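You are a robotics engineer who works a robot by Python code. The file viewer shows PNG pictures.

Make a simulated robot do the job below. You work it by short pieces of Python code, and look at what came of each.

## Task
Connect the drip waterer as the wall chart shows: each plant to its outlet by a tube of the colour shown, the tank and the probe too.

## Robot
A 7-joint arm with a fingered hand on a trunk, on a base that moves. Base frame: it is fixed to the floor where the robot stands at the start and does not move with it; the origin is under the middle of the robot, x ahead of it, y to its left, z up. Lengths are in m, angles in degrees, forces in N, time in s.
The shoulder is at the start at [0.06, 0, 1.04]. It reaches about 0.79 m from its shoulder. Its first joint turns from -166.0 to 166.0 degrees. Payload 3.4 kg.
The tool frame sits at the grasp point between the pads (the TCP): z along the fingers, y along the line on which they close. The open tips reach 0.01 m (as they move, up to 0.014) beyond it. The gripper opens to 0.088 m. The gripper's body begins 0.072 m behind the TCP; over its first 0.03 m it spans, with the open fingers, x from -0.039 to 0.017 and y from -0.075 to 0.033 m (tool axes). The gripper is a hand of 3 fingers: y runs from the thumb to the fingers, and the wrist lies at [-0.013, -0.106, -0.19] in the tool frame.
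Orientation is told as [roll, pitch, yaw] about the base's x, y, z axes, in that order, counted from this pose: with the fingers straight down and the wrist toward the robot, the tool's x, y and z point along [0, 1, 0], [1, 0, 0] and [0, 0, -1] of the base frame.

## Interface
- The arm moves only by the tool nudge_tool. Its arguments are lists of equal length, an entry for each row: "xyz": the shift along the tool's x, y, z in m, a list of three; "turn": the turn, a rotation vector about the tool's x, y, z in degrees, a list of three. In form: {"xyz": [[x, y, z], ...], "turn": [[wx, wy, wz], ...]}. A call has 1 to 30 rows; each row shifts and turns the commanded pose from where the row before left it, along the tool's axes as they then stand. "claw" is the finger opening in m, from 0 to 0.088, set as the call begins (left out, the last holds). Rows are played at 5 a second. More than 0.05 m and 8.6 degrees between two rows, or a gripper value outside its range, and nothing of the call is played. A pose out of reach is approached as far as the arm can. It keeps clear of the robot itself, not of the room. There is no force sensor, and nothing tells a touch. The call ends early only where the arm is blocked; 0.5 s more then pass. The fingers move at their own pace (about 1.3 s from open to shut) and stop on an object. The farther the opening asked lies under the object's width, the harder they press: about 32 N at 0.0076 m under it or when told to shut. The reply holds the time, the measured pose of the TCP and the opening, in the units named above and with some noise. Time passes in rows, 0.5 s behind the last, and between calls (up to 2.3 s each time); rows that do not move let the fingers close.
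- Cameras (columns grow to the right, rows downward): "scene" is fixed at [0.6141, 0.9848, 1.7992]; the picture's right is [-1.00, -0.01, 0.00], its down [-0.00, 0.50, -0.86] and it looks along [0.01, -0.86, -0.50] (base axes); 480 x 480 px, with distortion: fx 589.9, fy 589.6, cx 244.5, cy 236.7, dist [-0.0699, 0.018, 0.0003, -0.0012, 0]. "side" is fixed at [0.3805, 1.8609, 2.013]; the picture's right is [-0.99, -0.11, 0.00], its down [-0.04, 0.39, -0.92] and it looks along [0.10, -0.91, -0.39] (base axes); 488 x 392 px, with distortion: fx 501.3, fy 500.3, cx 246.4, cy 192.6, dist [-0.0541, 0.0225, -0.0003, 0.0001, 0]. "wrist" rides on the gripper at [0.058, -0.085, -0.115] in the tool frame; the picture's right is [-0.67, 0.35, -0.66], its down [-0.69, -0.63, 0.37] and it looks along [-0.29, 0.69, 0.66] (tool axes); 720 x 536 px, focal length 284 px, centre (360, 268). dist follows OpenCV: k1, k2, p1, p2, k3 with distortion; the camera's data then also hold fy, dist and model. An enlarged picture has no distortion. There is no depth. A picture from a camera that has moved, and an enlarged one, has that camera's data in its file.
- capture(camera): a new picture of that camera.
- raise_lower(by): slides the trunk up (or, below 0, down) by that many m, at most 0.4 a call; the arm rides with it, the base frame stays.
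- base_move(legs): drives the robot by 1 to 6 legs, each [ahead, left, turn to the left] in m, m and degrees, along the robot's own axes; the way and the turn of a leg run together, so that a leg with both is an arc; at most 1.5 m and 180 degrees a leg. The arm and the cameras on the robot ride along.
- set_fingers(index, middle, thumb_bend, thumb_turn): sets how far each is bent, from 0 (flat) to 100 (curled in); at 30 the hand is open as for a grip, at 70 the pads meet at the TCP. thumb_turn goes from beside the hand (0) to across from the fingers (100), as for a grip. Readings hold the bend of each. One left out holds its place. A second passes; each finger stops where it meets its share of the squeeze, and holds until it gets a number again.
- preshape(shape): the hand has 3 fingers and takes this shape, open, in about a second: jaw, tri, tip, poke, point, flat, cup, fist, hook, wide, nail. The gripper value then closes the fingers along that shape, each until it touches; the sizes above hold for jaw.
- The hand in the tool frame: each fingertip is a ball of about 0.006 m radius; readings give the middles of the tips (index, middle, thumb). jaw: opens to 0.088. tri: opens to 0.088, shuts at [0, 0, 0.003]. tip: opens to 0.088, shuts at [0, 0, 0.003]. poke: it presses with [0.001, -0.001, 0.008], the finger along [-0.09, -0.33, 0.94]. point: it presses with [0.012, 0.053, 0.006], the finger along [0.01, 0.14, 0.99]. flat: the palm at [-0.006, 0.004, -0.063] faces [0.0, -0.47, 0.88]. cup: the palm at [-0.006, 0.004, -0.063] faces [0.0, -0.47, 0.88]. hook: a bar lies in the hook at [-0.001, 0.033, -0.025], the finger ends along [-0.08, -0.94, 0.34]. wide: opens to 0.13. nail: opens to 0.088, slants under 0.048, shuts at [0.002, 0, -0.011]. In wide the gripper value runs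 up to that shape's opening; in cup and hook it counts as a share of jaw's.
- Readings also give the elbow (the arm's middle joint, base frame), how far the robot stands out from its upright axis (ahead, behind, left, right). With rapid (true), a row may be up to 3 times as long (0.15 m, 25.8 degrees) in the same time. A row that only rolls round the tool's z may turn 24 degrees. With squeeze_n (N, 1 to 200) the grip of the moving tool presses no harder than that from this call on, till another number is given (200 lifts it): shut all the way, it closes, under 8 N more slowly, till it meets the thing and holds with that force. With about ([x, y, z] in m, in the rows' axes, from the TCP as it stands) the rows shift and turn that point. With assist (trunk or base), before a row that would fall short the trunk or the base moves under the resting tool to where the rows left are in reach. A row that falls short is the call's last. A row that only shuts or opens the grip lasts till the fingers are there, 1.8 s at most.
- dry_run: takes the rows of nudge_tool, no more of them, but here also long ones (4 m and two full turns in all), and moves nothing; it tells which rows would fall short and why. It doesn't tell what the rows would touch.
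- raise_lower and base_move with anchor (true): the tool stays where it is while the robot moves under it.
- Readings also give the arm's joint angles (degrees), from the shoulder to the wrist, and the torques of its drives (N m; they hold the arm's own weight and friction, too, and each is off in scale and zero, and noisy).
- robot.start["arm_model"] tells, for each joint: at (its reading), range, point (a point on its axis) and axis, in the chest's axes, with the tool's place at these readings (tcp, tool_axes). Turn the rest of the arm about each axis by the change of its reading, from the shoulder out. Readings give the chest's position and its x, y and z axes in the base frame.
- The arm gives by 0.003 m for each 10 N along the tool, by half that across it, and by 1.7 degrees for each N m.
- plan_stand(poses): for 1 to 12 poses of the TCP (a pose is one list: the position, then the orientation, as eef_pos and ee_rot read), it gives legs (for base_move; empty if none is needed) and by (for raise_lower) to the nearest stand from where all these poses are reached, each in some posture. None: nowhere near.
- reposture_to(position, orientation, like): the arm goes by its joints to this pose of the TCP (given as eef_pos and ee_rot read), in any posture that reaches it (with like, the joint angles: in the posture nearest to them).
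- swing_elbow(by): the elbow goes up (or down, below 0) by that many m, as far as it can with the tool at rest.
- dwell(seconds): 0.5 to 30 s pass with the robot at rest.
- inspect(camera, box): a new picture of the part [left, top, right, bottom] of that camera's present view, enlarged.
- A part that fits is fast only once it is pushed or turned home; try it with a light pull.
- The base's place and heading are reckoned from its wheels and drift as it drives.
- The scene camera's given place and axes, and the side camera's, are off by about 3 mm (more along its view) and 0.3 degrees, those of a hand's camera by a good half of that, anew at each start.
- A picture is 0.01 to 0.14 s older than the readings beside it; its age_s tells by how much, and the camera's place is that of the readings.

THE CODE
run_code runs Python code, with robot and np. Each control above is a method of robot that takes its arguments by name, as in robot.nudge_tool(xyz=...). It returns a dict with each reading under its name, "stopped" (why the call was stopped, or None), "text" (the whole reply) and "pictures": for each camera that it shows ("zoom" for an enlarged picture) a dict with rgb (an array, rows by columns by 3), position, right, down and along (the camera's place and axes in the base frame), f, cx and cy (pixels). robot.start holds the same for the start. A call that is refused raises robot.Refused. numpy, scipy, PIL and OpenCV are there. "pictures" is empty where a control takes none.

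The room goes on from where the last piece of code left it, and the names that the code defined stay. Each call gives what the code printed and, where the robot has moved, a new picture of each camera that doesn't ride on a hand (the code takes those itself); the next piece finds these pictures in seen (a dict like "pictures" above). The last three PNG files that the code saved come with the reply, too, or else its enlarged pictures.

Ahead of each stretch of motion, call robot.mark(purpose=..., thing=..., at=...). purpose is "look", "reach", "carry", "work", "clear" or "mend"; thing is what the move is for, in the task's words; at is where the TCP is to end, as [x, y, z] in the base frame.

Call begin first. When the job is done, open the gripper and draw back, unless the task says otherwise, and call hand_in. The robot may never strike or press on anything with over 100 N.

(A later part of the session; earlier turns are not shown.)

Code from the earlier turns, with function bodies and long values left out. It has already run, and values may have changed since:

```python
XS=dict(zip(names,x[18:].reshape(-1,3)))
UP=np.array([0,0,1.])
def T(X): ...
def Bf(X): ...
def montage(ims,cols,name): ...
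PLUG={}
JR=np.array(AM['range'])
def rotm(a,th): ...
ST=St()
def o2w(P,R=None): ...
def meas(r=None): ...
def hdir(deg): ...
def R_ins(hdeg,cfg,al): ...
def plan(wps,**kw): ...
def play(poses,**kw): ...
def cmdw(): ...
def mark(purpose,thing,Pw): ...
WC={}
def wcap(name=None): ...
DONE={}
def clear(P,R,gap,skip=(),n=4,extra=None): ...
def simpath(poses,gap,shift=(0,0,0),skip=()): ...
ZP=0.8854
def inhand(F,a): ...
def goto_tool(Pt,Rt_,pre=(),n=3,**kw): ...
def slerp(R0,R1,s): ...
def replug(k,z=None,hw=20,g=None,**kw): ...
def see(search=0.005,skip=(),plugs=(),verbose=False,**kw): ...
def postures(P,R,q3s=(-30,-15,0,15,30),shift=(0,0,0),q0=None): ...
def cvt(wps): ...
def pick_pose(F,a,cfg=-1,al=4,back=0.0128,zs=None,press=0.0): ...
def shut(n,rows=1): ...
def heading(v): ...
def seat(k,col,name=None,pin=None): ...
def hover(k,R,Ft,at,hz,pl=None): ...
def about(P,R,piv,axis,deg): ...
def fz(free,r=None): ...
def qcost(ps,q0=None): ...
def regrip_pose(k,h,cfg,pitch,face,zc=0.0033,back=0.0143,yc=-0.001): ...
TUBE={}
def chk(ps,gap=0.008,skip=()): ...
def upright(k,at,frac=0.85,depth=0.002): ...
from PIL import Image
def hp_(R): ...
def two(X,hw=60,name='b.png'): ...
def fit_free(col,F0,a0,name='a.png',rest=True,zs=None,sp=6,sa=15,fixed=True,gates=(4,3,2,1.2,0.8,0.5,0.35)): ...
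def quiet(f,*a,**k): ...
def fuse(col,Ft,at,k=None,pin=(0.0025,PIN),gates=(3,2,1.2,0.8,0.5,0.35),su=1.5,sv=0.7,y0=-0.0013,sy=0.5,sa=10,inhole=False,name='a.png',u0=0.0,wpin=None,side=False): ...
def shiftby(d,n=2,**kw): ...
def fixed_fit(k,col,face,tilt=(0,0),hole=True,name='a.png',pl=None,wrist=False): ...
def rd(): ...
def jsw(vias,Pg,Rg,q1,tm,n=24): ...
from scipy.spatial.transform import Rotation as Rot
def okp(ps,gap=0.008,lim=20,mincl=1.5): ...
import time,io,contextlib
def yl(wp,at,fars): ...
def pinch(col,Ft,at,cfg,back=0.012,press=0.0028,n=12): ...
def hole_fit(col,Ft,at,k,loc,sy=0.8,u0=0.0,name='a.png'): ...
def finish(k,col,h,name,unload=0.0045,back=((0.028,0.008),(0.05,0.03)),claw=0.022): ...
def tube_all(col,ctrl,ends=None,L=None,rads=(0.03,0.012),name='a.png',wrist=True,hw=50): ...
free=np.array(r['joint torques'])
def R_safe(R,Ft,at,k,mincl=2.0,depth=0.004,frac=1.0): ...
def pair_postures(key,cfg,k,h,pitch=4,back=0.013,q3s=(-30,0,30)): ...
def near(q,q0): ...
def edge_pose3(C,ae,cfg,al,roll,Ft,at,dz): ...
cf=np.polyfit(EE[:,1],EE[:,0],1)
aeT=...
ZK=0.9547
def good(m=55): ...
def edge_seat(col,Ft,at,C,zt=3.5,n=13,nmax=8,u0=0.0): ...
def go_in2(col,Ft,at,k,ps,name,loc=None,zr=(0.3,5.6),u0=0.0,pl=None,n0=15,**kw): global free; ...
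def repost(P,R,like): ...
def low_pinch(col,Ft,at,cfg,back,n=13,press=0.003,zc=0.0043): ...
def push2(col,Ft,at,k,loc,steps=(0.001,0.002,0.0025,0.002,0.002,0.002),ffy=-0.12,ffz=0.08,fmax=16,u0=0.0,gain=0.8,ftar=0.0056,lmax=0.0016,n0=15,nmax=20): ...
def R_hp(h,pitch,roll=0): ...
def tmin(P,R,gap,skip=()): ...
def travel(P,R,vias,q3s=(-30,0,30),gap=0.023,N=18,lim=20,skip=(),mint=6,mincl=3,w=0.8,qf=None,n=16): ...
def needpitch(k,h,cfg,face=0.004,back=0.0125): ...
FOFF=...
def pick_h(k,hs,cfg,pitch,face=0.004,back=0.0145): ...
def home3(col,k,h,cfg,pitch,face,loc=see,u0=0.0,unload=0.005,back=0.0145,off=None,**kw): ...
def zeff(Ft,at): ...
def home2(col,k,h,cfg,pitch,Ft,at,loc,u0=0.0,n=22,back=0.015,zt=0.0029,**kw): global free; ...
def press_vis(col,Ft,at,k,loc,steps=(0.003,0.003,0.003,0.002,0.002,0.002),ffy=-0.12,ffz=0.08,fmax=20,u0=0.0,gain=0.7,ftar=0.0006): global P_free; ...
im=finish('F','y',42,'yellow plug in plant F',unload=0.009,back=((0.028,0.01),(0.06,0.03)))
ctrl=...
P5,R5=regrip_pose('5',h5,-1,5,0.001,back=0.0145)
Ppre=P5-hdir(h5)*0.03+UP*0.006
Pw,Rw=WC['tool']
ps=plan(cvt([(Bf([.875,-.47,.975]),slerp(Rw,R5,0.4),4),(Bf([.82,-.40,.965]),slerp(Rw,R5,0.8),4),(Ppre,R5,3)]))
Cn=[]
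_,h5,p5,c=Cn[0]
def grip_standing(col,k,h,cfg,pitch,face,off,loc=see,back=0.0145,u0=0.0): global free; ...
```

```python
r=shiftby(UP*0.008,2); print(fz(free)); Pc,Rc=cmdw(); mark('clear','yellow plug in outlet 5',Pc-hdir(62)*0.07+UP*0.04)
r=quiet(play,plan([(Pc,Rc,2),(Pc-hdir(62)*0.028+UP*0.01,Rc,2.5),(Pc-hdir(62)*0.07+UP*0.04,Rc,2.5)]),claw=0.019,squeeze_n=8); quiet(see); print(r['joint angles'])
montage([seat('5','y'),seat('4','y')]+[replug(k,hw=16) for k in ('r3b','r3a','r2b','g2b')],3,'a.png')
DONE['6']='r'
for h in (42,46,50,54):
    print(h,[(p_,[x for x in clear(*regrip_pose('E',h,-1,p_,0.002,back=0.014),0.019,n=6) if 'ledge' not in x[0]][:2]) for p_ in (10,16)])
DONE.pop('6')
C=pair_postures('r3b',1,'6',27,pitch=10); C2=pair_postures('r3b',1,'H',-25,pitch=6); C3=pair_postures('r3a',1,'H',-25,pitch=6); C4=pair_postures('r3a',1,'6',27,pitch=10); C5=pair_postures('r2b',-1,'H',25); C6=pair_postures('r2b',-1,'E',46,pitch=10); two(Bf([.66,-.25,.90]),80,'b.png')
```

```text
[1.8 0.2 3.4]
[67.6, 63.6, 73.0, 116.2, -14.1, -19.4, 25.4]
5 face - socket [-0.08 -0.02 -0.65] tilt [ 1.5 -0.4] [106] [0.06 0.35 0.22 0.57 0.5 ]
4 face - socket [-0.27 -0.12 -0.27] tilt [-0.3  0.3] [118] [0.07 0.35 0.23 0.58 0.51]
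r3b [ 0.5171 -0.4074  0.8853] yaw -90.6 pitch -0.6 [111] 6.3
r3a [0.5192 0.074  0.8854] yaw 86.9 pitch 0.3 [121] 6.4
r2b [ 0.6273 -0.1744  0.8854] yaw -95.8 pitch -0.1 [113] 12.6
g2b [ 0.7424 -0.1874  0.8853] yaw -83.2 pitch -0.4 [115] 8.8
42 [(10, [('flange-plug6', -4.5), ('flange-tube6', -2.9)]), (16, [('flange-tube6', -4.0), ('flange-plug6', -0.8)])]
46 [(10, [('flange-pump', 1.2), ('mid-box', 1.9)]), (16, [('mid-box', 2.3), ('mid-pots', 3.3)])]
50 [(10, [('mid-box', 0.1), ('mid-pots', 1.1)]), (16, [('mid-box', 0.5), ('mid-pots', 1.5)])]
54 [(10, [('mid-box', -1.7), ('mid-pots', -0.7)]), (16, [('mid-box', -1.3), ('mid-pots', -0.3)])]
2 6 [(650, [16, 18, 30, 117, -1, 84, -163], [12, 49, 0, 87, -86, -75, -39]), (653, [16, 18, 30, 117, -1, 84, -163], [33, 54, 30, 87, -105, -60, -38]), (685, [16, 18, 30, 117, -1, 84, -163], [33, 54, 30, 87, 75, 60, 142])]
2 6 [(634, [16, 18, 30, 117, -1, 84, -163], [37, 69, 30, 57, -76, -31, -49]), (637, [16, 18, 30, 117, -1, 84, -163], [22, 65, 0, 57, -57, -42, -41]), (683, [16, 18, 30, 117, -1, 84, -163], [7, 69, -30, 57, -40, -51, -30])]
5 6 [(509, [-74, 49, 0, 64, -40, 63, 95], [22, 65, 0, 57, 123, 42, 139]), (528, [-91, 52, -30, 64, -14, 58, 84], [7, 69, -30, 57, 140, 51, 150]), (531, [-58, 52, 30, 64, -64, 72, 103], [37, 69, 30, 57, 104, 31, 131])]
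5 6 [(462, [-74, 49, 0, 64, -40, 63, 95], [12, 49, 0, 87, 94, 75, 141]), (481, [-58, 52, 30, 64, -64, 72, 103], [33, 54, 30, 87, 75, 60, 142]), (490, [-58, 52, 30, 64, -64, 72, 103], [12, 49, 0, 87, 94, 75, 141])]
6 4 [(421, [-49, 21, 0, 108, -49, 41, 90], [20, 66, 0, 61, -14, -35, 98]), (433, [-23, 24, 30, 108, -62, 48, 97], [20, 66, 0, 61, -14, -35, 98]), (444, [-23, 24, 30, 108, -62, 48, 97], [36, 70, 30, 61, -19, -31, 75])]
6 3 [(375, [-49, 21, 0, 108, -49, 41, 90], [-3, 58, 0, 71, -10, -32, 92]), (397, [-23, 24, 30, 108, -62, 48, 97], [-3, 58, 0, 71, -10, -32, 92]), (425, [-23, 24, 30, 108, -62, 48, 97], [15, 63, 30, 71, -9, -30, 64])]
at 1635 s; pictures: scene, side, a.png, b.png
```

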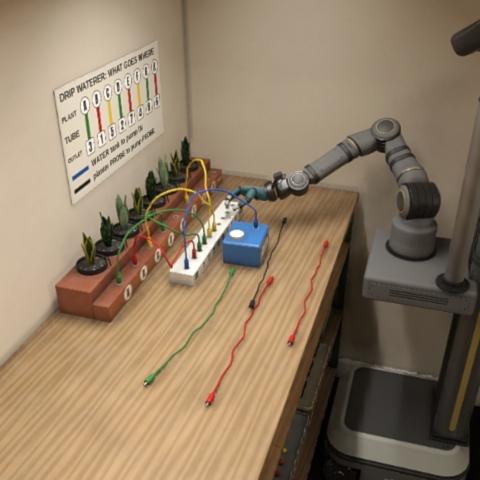

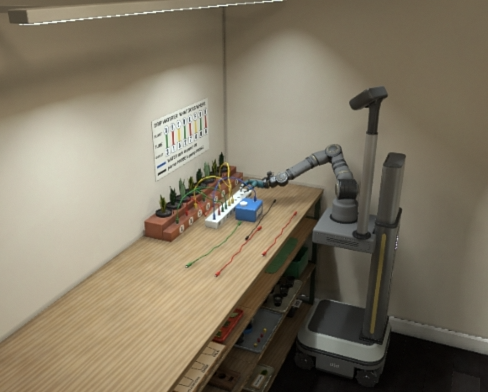

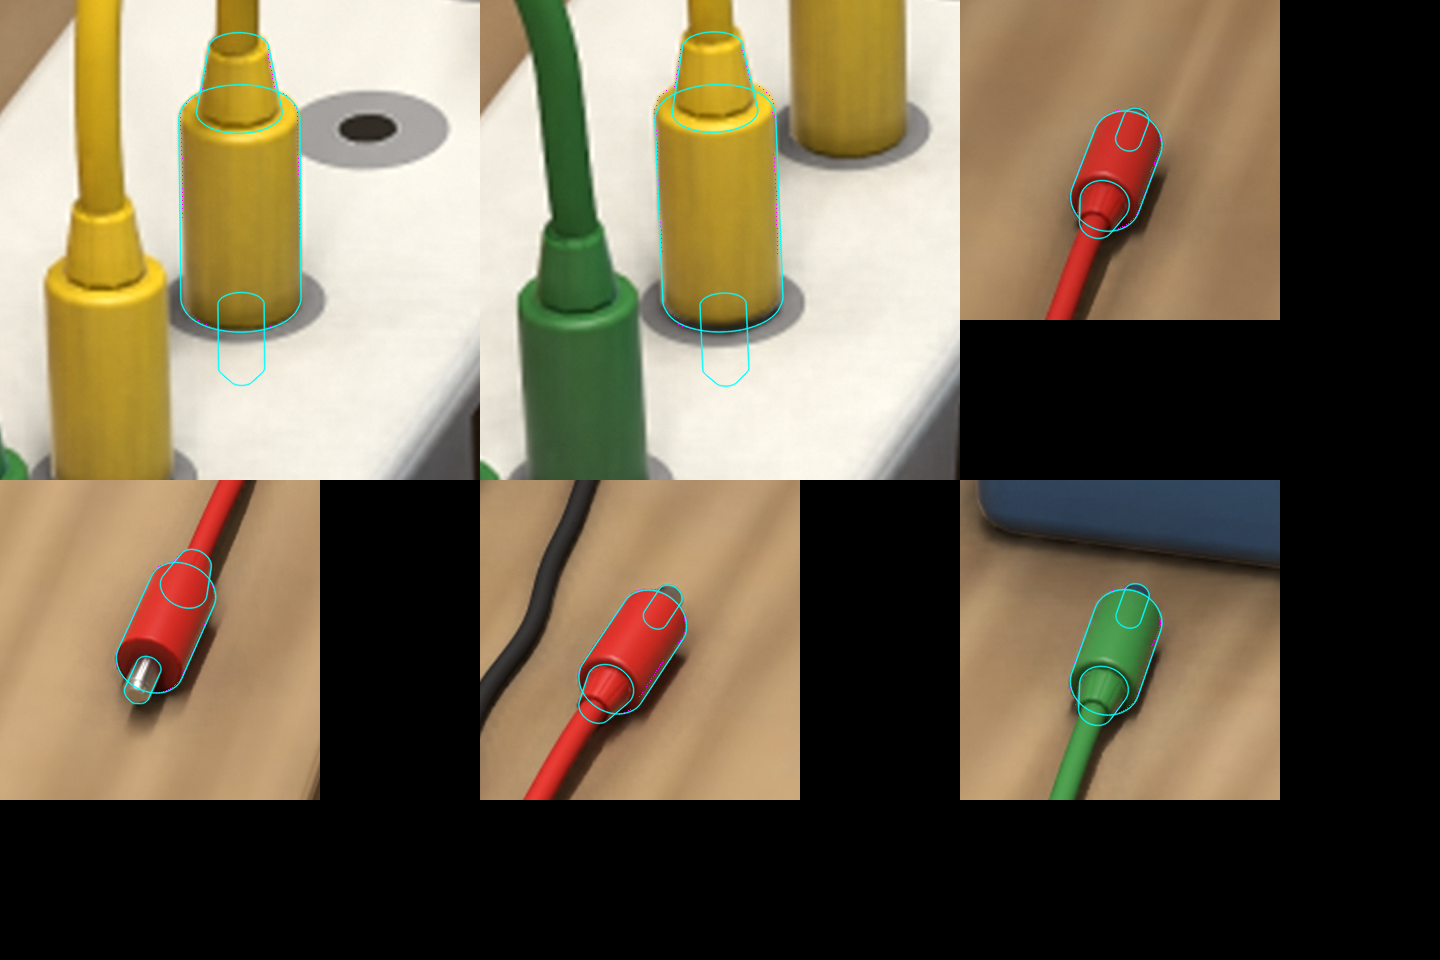

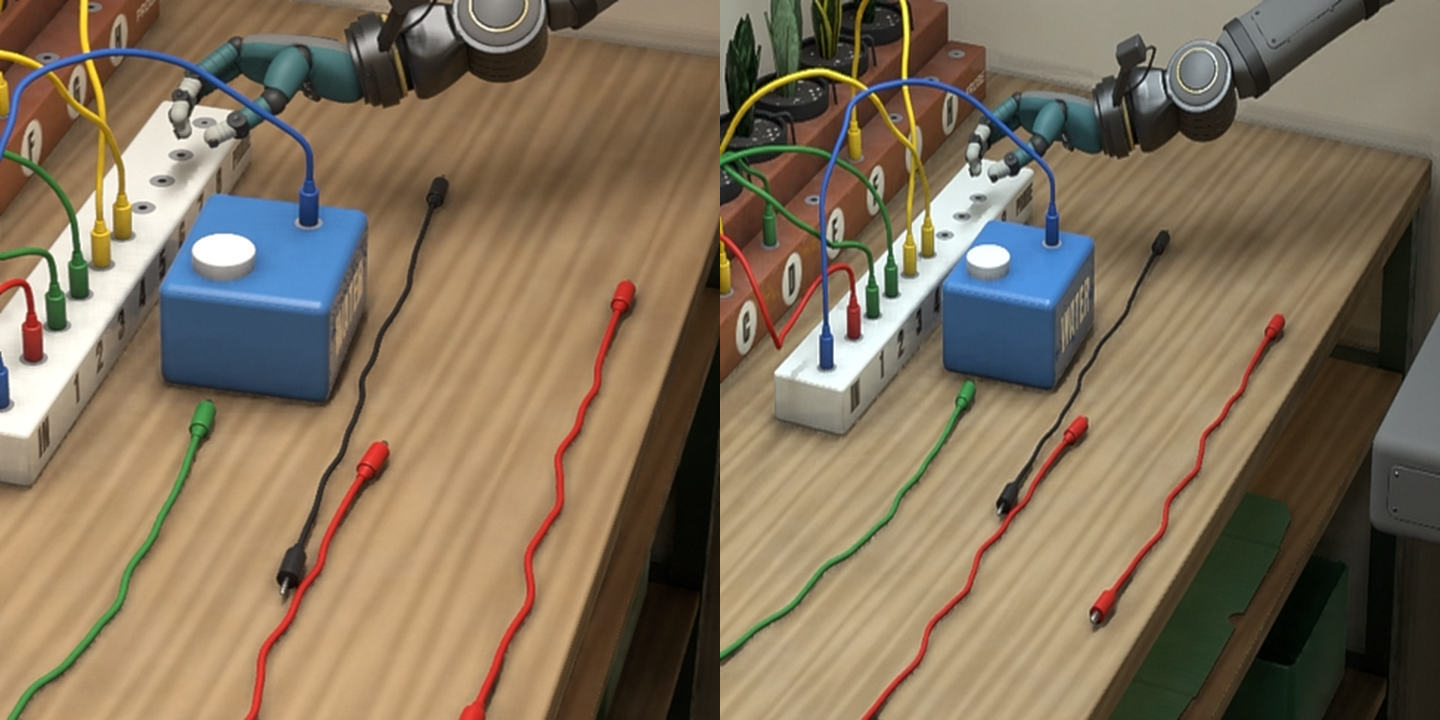

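```python
def take2(key,cfg,name,vias,qt,back=0.012,al=2,n=13,zs=None,mint=6,lift=None):
    global FOFF
    F,a=PLUG[key]; Pk,Rk=pick_pose(F,a,cfg=cfg,al=al,back=back,zs=zs); Pa=Pk+UP*0.022; qt=np.array(qt,float)
    ps=travel(Pa,Rk,list(vias)+[(0.88,Pa+UP*0.02)],q3s=(qt[2]-20,qt[2],qt[2]+20),qf=lambda q:np.abs(q-qt)[4:].max()<70,mint=mint,N=24)
    if ps is None: return None
    mark('reach',name,Pk); r=quiet(play,ps,claw=0.023,squeeze_n=20); print(r['stopped'],r['joint angles'])
    if r['stopped']: return None
    quiet(see); F,a=fit_free(key[0],F,a,zs=zs,name='c.png'); PLUG[key]=(F,a); FOFF=WC['tool'][0]-cmdw()[0]; Ft,at=inhand(F,a); print(np.round(Ft*1000,1),np.round(at,3),np.round(T(FOFF)*1000,1))
    if WC['ne'][0]<50: return None
    Ft,at,z,al_=pinch(key[0],Ft,at,cfg,back=back,n=n)
    return (Ft,at,z) if good() else None
g=take2('r2b',-1,'red plug for plant E',[(0.3,Bf([.71,-.45,1.02])),(0.6,Bf([.60,-.32,1.01]))],[-49,21,0,108,-49,41,90])
if g:
    Ft,at,z=g; CeT=Bf([np.polyval(cf,-.255)+0.0048,-.255,ZK+.0065]); Pe,Re=edge_pose3(CeT,aeT,-1,8,13,Ft,at,0.005); Pw,Rw=WC['tool']
    ps=plan(cvt([(Pw+Bf([.004,-.02,.035]),slerp(Rw,Re,0.3),3),(Bf([.655,-.225,.985]),slerp(Rw,Re,0.8),3),(Pe+UP*0.008,Re,3),(Pe,Re,1.5)]))
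    if okp(ps): mark('carry','red plug for plant E',Pe); r=quiet(play,ps); Ft,at,z=edge_seat('r',Ft,at,CeT,zt=3.2); print(ST.last['joint angles'])
```

```text
[[-32, 22, 20, 108, -58, 45, 95], [-49, 21, 0, 108, -49, 41, 90], [-67, 22, -20, 108, -39, 37, 84]]
qcost (np.float64(17.934817571447837), np.float64(462.8074960993689), np.float64(2.1632493729085662), 8.525133943068271e-05, [75, -44, 109, 108, 21, 33, 38])
sim (22, [('mid-tank', 18.9), ('mtip-table', 27.6), ('mtip-tank', 29.5), ('mid-table', 33.0), ('index-tank', 33.6)], [75, -44, 109, 108, 21, 33, 38], 0.0001)
tubes {'g3': ('ttip', 132.4), 'y1': ('itip', 63.9), 'g1': ('mid', 165.9), 'b1': ('mid', 65.2), 'y2': ('itip', 71.6)}
None [-16.8, 25.9, 37.5, 107.7, -66.1, 50.9, 98.3]
[ 0.6274 -0.1748  0.8849] head -94.3 slope 0.5 [107, 82] 22.1 [0.11 0.21 0.27 0.69 0.53]
[-13.   -0.5  28.7] [-0.999  0.032  0.044] [-1.6  2.7 -2.9]
down [ 0.6318 -0.1608  0.8927] [0.9 2.7 3.4] None
  t 1648.3 z 5.36 al 11.1 ay -0.0 face x -14.1 out [0.5 4.5 3.1] n [46, 33] gap 0.0096
qcost (np.float64(3.5708275627629895), np.float64(93.49140946333681), np.float64(36.74383509116367), 3.171804635051007e-05, [-6, 7, 33, 122, -77, 37, 93])
sim (12, [('ttip-tank', 6.4), ('mid-tank', 8.1), ('itip-tank', 10.4), ('mtip-tank', 11.8), ('thumb-tank', 15.0)], [-6, 7, 33, 122, -77, 37, 93], 0.0)
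tubes {'g3': ('mid', 133.5), 'y1': ('mid', 135.3), 'g1': ('mid', 144.0), 'b1': ('mid', 25.5), 'y2': ('mid', 107.7)}
  t 1651.3 z 4.78 al 2.9 ay -0.09 face x -12.7 out [0.7 2.5 2.7] n [81, 51] gap 0.0097
  to edge [ 1.  -0.5 -5.6] [81, 51]
  t 1653.8 z 4.64 al 5.8 ay -0.07 face x -13.3 out [0.8 2.9 2.3] n [74, 38] gap 0.0103
  t 1654.5 z 3.92 al 6.9 ay -0.08 face x -13.0 out [-0.1  1.8  0.6] n [80, 47] gap 0.0101
  t 1655.2 z 3.65 al 7.0 ay -0.08 face x -12.9 out [-0.4  1.6  0.4] n [81, 46] gap 0.0102
  t 1656.1 z 3.1 al 7.0 ay -0.08 face x -13.2 out [-0.9  1.1 -0.2] n [79, 45] gap 0.0102
  pressed 0.0037 [ 0.6779 -0.2528  0.9632]
  t 1658.3 z 3.7 al 7.5 ay -0.11 face x -13.1 out [-1.1  1.8  1.2] n [74, 39] gap 0.0092
  mean out 0.75
[-7.8, 7.9, 32.0, 120.8, -76.0, 37.8, 92.2]
at 1658 s; pictures: scene, side, c.png, b.png, a.png
```

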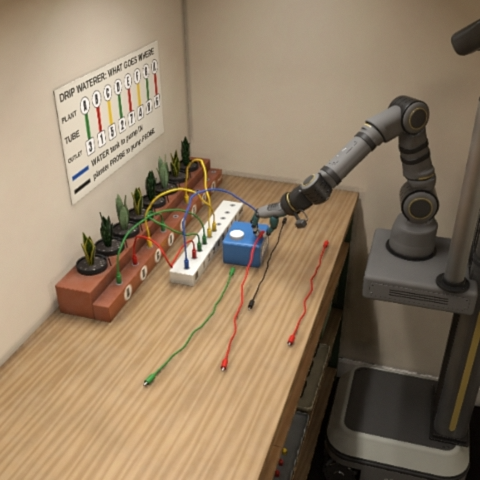

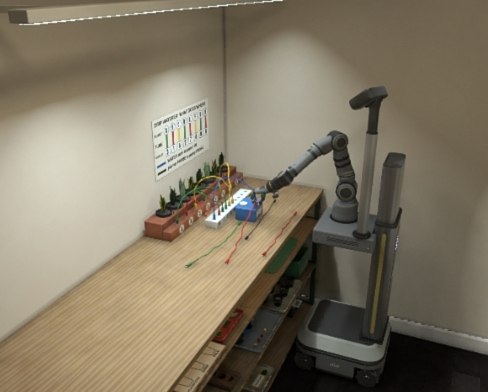

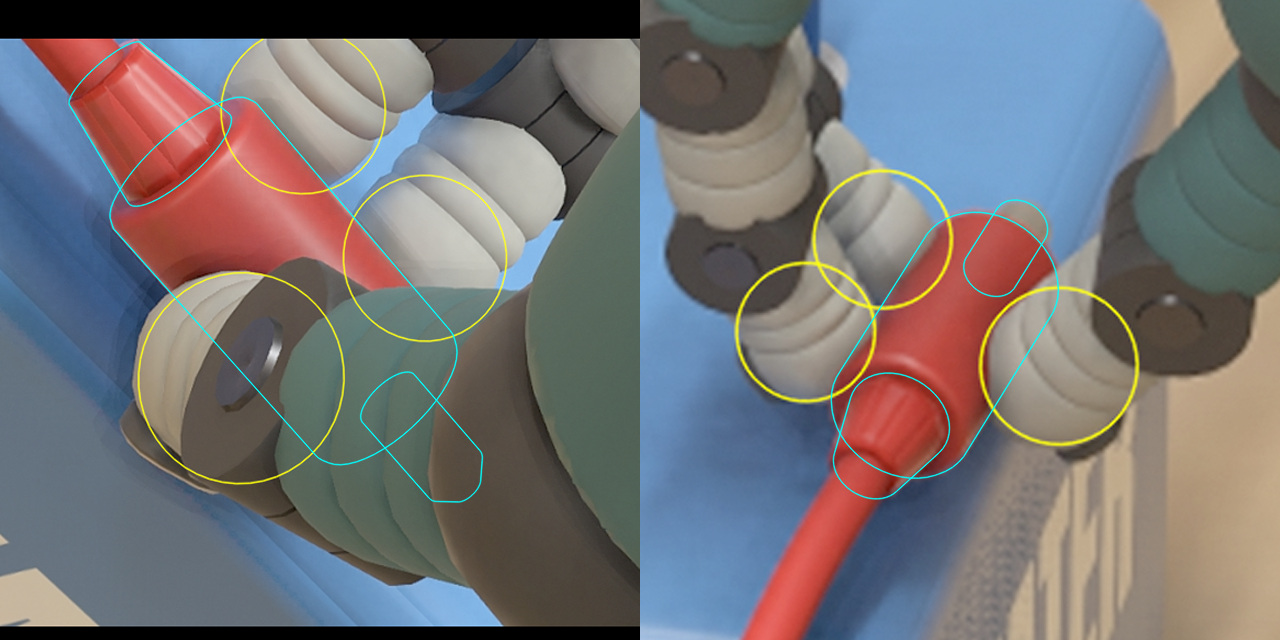

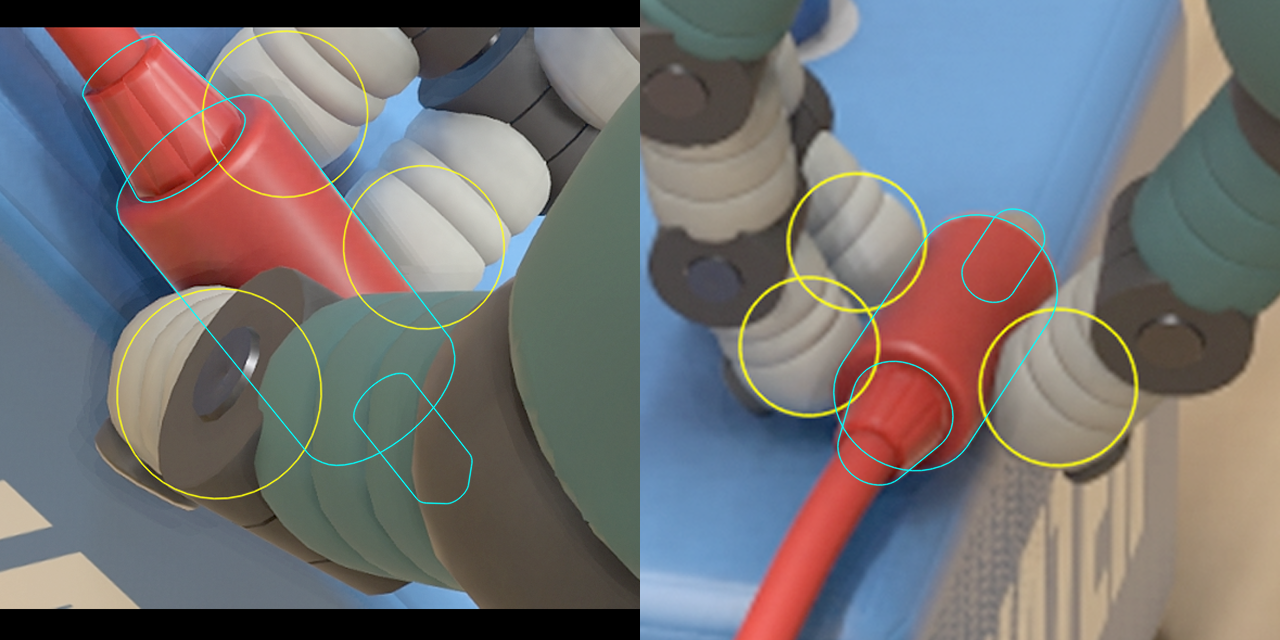

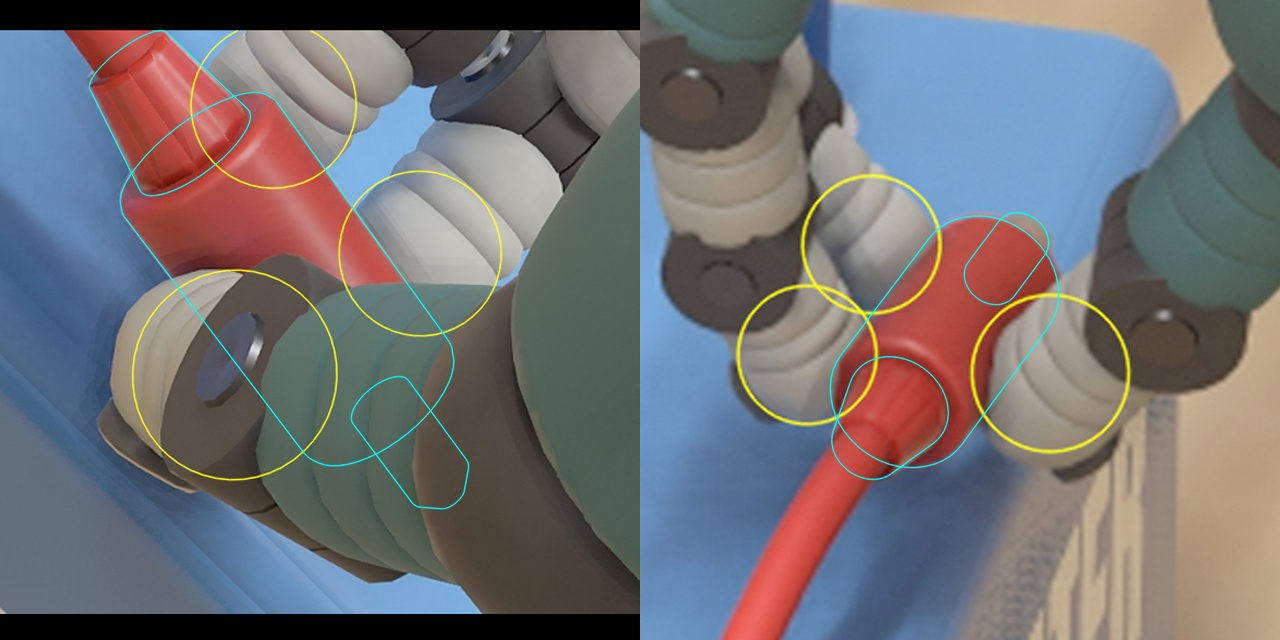

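```python
def route_to(k,hs,cfg,Ft,at,vias,fars,q3s,sg=None,N=48,pl=None,al=4,lim=20,ntest=24,w=0.6,mincl=1.5,wh=0.0,mint=2,skip=()):
    q0=np.array(ST.last['joint angles'],float); rng=np.random.default_rng(0); G=[]; t0=time.time()
    for h in np.atleast_1d(hs):
        Rend=R_safe(R_ins(h,cfg,al),Ft,at,k,mincl=1.0,depth=0.003); Pend=hover(k,Rend,Ft,at,0.005,pl)
        for q in postures(Pend,Rend,q3s=q3s):
            q=near(q,q0)
            if (sg is None or q[5]*sg>0) and np.minimum(q-JR[:,0],JR[:,1]-q).min()>4: G.append((np.abs(q-q0)[[2,4,5,6]].sum(),h,Pend,Rend,q))
    if not G: print('no posture'); return None
    G.sort(key=lambda g:g[0]); G=[g for g in G if g[0]<G[0][0]+90][:6]; print([(int(g[1]),np.round(g[4]).astype(int).tolist()) for g in G]); C=[]; bad=[]
    for i in range(N):
        _,h,Pend,Rend,q1=G[i%len(G)]; tm=[(0,1)]+[(rng.uniform(0.02,0.45),rng.uniform(0.6,0.9)) for _ in range(3)]
        wp=jsw(vias,Pend,Rend,q1,tm); y=yl(wp,at,fars); rot=sum(np.degrees(Rot.from_matrix(wp[j][1].T@wp[j+1][1]).magnitude()) for j in range(len(wp)-1))
        c=np.sqrt((y[:,2]**2).mean())+0.5*np.abs(y[:-4,2]).max()+0.4*np.abs(y[:,1]).mean()+rot/400+wh*abs(h-np.atleast_1d(hs)[0]); C.append((c,rot,h,q1,wp))
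    C.sort(key=lambda x:x[0]); nt=0
    for c,rot,h,q1,wp in C:
        c_=min(clear(P,R,0.008,n=1)[0][::-1] for P,R,_ in wp); t_=min(tmin(P,R,0.008,skip) for P,R,_ in wp)
        if c_[0]<mincl or t_[0]<mint: bad.append((c_,t_)); continue
        ps=plan(cvt([(P,R,w) for P,R,_ in wp])); q=qcost(ps); nt+=1
        if q[0]<lim and q[3]<0.001 and simpath(ps,0.008)[1][0][1]>mincl and np.minimum(np.array(q[4])-JR[:,0],JR[:,1]-np.array(q[4])).min()>3:
            print('h',h,'cost',round(c,2),'rot',round(rot),round(time.time()-t0,1),'s','end clear',clear(wp[-1][0]-UP*0.01,wp[-1][1],0.008,n=3),'tilt',np.round(np.degrees(T(wp[-1][1]@at)[:2]),1)); print('plug',[(round(heading(R@at)),round(np.degrees(np.arcsin(-(R@at)[2])))) for P,R,_ in wp[1::2]]); print('out',np.round(yl(wp,at,fars)[1::2,2],2)); chk(ps,0.008); WC['h']=h; return ps
        bad.append((int(h),round(q[0]),round(q[3],3),q[4][4:]))
        if nt>=ntest: break
    print('no route',bad[:10]); return None
quiet(see); Y=TUBE['y2']; TUBE['y2']=np.vstack([np.linspace(XS['4']+UP*0.032,Y[40],20),Y[40:85],np.linspace(Y[85],XS['F']+UP*0.032,15)])
ps=route_to('E',(42,45),-1,Ft,at,[(0.12,Bf([.655,-.30,.99])),(0.3,Bf([.66,-.40,.995])),(0.5,Bf([.76,-.455,1.0])),(0.7,Bf([.87,-.435,.995])),(0.88,Bf([.963,-.374,.98]))],[Bf([.63,0.0,ZP]),Bf([.65,-.15,ZP]),Bf([.70,-.32,ZP]),Bf([.70,-.32,ZP])],(0,25),al=8,w=0.8)
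if ps: Ft,at,face=go_in2('r',Ft,at,'E',ps,'red plug into plant E',n0=14,nmax=16,ftar=0.005); two(XS['E']+UP*0.015,14,'b.png'); two(Bf([.80,-.33,.96]),60,'c.png')
```

```text
[(45, [12, 62, 25, 72, -7, -33, 63]), (45, [-4, 59, 0, 72, -6, -34, 84]), (42, [10, 61, 25, 72, 1, -34, 57]), (42, [-5, 58, 0, 72, 2, -34, 79])]
h 45 cost 0.94 rot 109 11.8 s end clear [('flange-pump', -0.3), ('mtip-ledge', 3.4), ('mid-ledge', 4.1)] tilt [-4.2 -1.2]
plug [(-96, -2), (-99, -5), (-100, -6), (-100, -5), (-102, 3), (-110, 21), (-116, 38), (-125, 55), (-153, 70), (-157, 79), (-159, 85), (-164, 86)]
out [ 0.17  0.15  0.14  0.14  0.19  0.29  0.32  0.19 -0.13 -0.39 -0.49 -0.52]
qcost (np.float64(16.05516936891592), np.float64(509.28387576509385), np.float64(0.8334472926683644), 9.732274765876351e-05, [17, 64, 34, 71, -8, -31, 56])
sim (25, [('mid-box', 4.2), ('mid-pots', 5.2), ('itip-box', 8.2), ('itip-pots', 8.9), ('index-pots', 10.0)], [17, 64, 34, 71, -8, -31, 56], 0.0001)
tubes {'g3': ('cam', 111.9), 'y1': ('flange', 44.7), 'g1': ('ttip', 77.8), 'b1': ('mid', 11.9), 'y2': ('index', 9.1)}
  tip [2.98 1.22 6.51] tilt [11.8  7.3] Mt [-1.6  2.   2.5] al 24.7 [52, 81] 9.1 t-c [-2.6  1.3 -1.9] gap 0.0076
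  tip [3.01 1.24 6.5 ] tilt [11.8  7.3] Mt [-1.6  2.   2.5] al 24.7 [52, 82] 7.5 t-c [-2.6  1.3 -1.9] gap 0.0076
  tip [2.15 0.65 2.46] tilt [3.5 3.9] Mt [-1.6  2.1  2.1] al 30.1 [57, 80] 5.6 t-c [-1.3  1.  -2.2] gap 0.0081
  mouth [ 0.9784 -0.3574  0.9499] [ 4.1 -0.8  1. ]
   face 7.8 tilt [6.9 9.5] Mt [-1.4  2.3  0.4] al 36.7 [38, 76] 10.0
push 1.0 n 14 dz 2.9 [ 0.9802 -0.3572  0.9528] force [ 4.7 -1.4  2.4] tip x [ 4.8 -9.9  1.3] pitch [25, 1] None
   face 7.1 tilt [ 6.1 11.7] Mt [-2.4  3.5  1. ] al 37.7 [38, 64] 6.5
at 1668 s; pictures: scene, side, a.png, b.png, c.png
```

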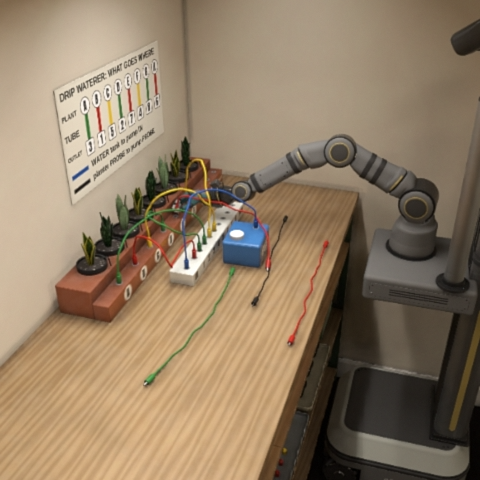

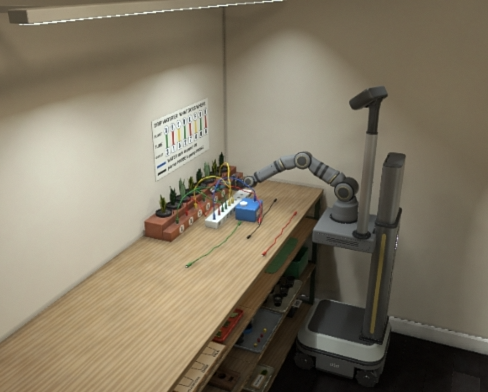

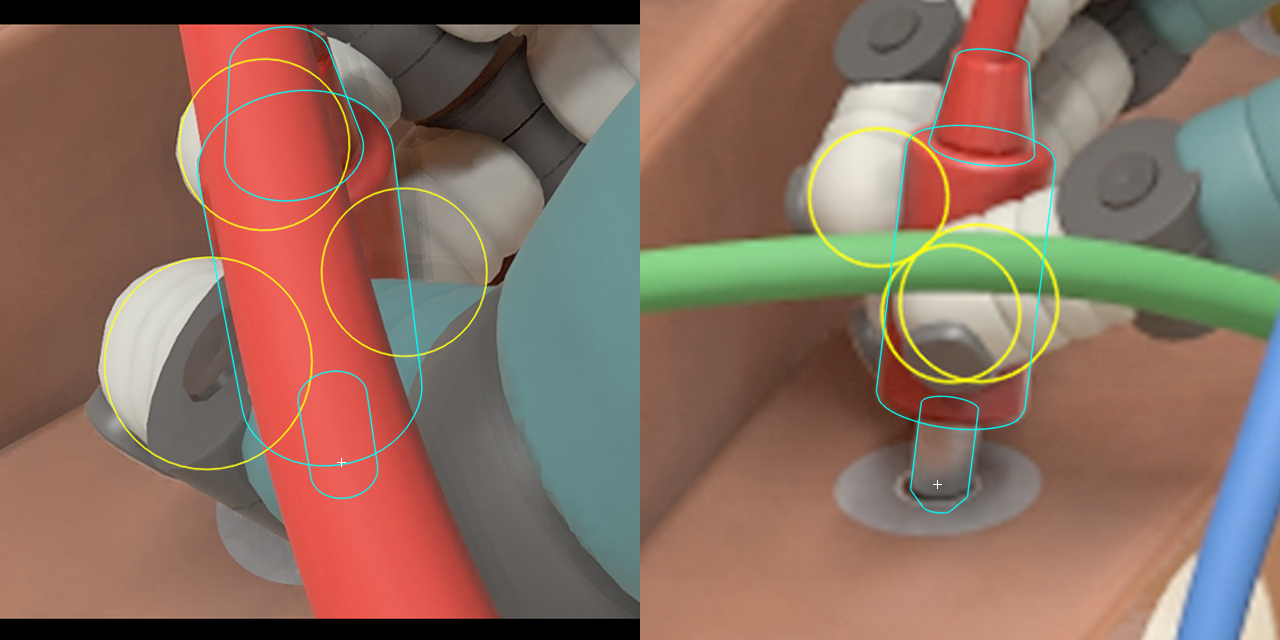

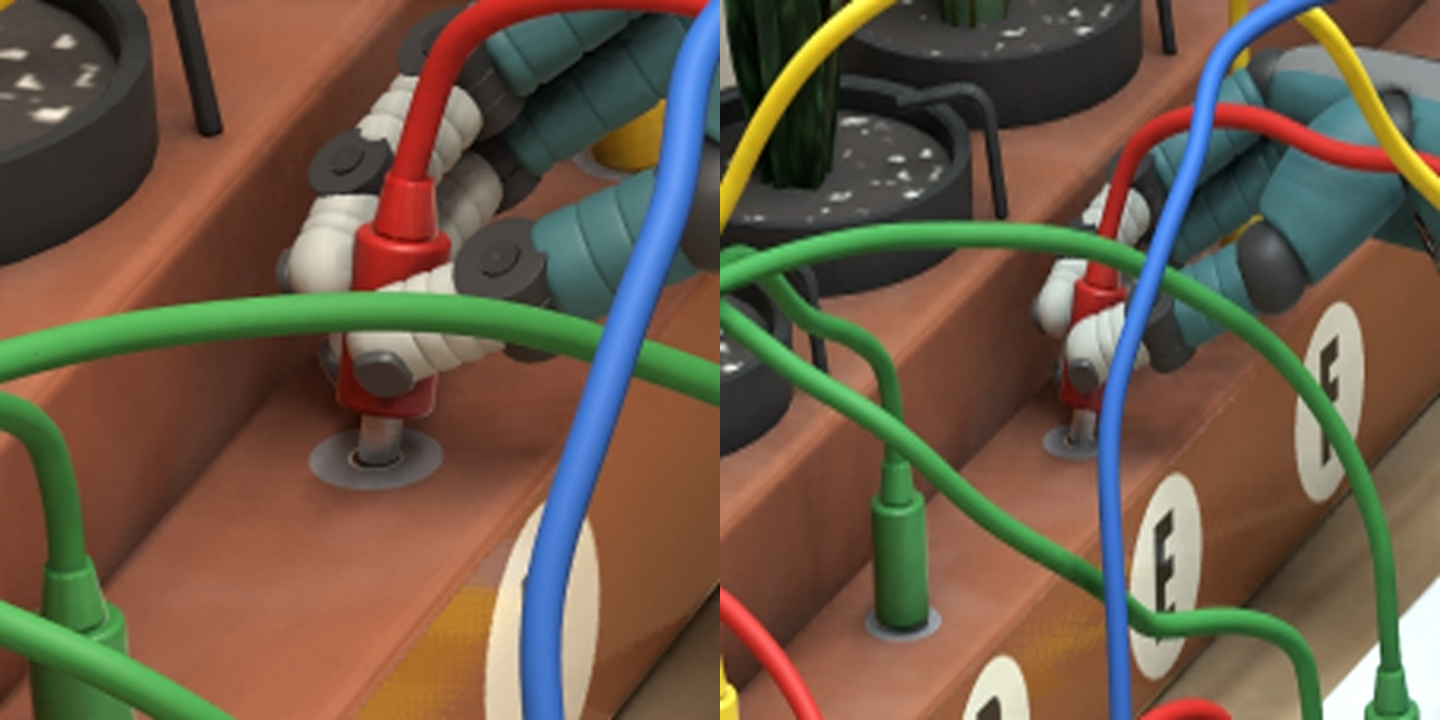

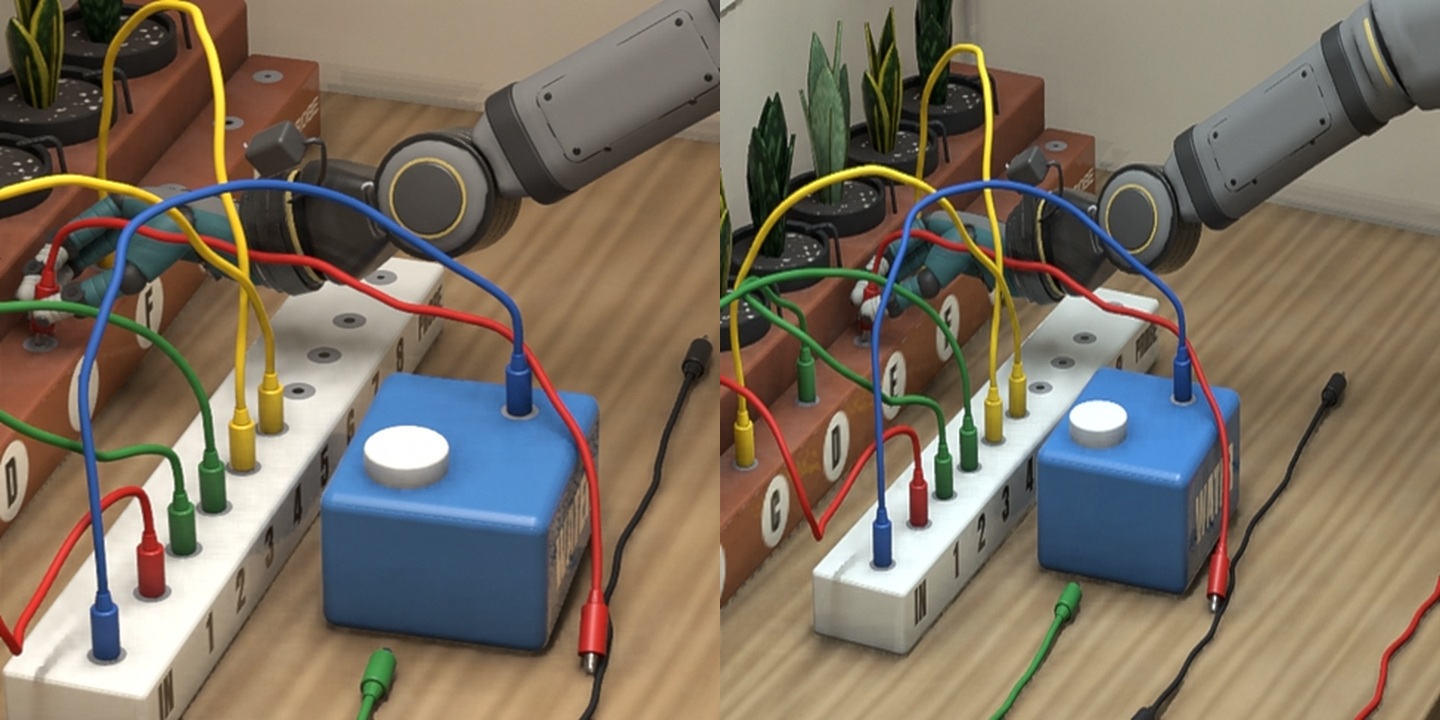

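```python
quiet(see); Pc,Rc=cmdw(); Pw,Rw=WC['tool']; a_=Bf([np.radians(7),np.radians(3.5),-1.]); a_/=np.linalg.norm(a_); ax=np.cross(a_,-UP); P2,R2=about(Pw,Rw,XS['E']-0.002*UP,ax,6.5); print(clear(P2-UP*0.003,R2,0.008,n=4))
P2c,R2c=P2+(Pc-Pw),(Rc@Rw.T)@R2; w=R2c@np.array([-0.013,-0.106,-0.19]); axw=np.cross(w,UP); axw/=np.linalg.norm(axw); s=0.007
r=quiet(play,plan([(P2c-UP*0.0015,R2c,1.5),(P2c+s*(-0.12*R2c[:,1]-UP),rotm(axw,np.radians(1.2))@R2c,2)]),claw=0.0,squeeze_n=16); print(rd(),fz(free),r['fingertips'],r['finger_gap']); quiet(see)
F,a=fixed_fit('E','r',0.0055,(2,1),name='a.png'); two(XS['E']+UP*0.015,14,'b.png')
```

```text
[('mtip-ledge', 2.4), ('mid-ledge', 4.0), ('index-box', 5.6), ('index-pots', 6.6)]
[ 0.9814 -0.3558  0.9495] [13.9 -0.1  7.9] [[0.0049, 0.0094, 0.0028], [-0.0094, 0.0126, 0.0032], [0.0013, -0.0063, 0.0024]] 0.0089
E face - socket [-1.14 -0.67  7.69] tilt [7.3 4.4] [52] [0.17 0.89 0.5  1.98 1.58] 8.1
at 1669 s; pictures: scene, side, a.png, b.png
```

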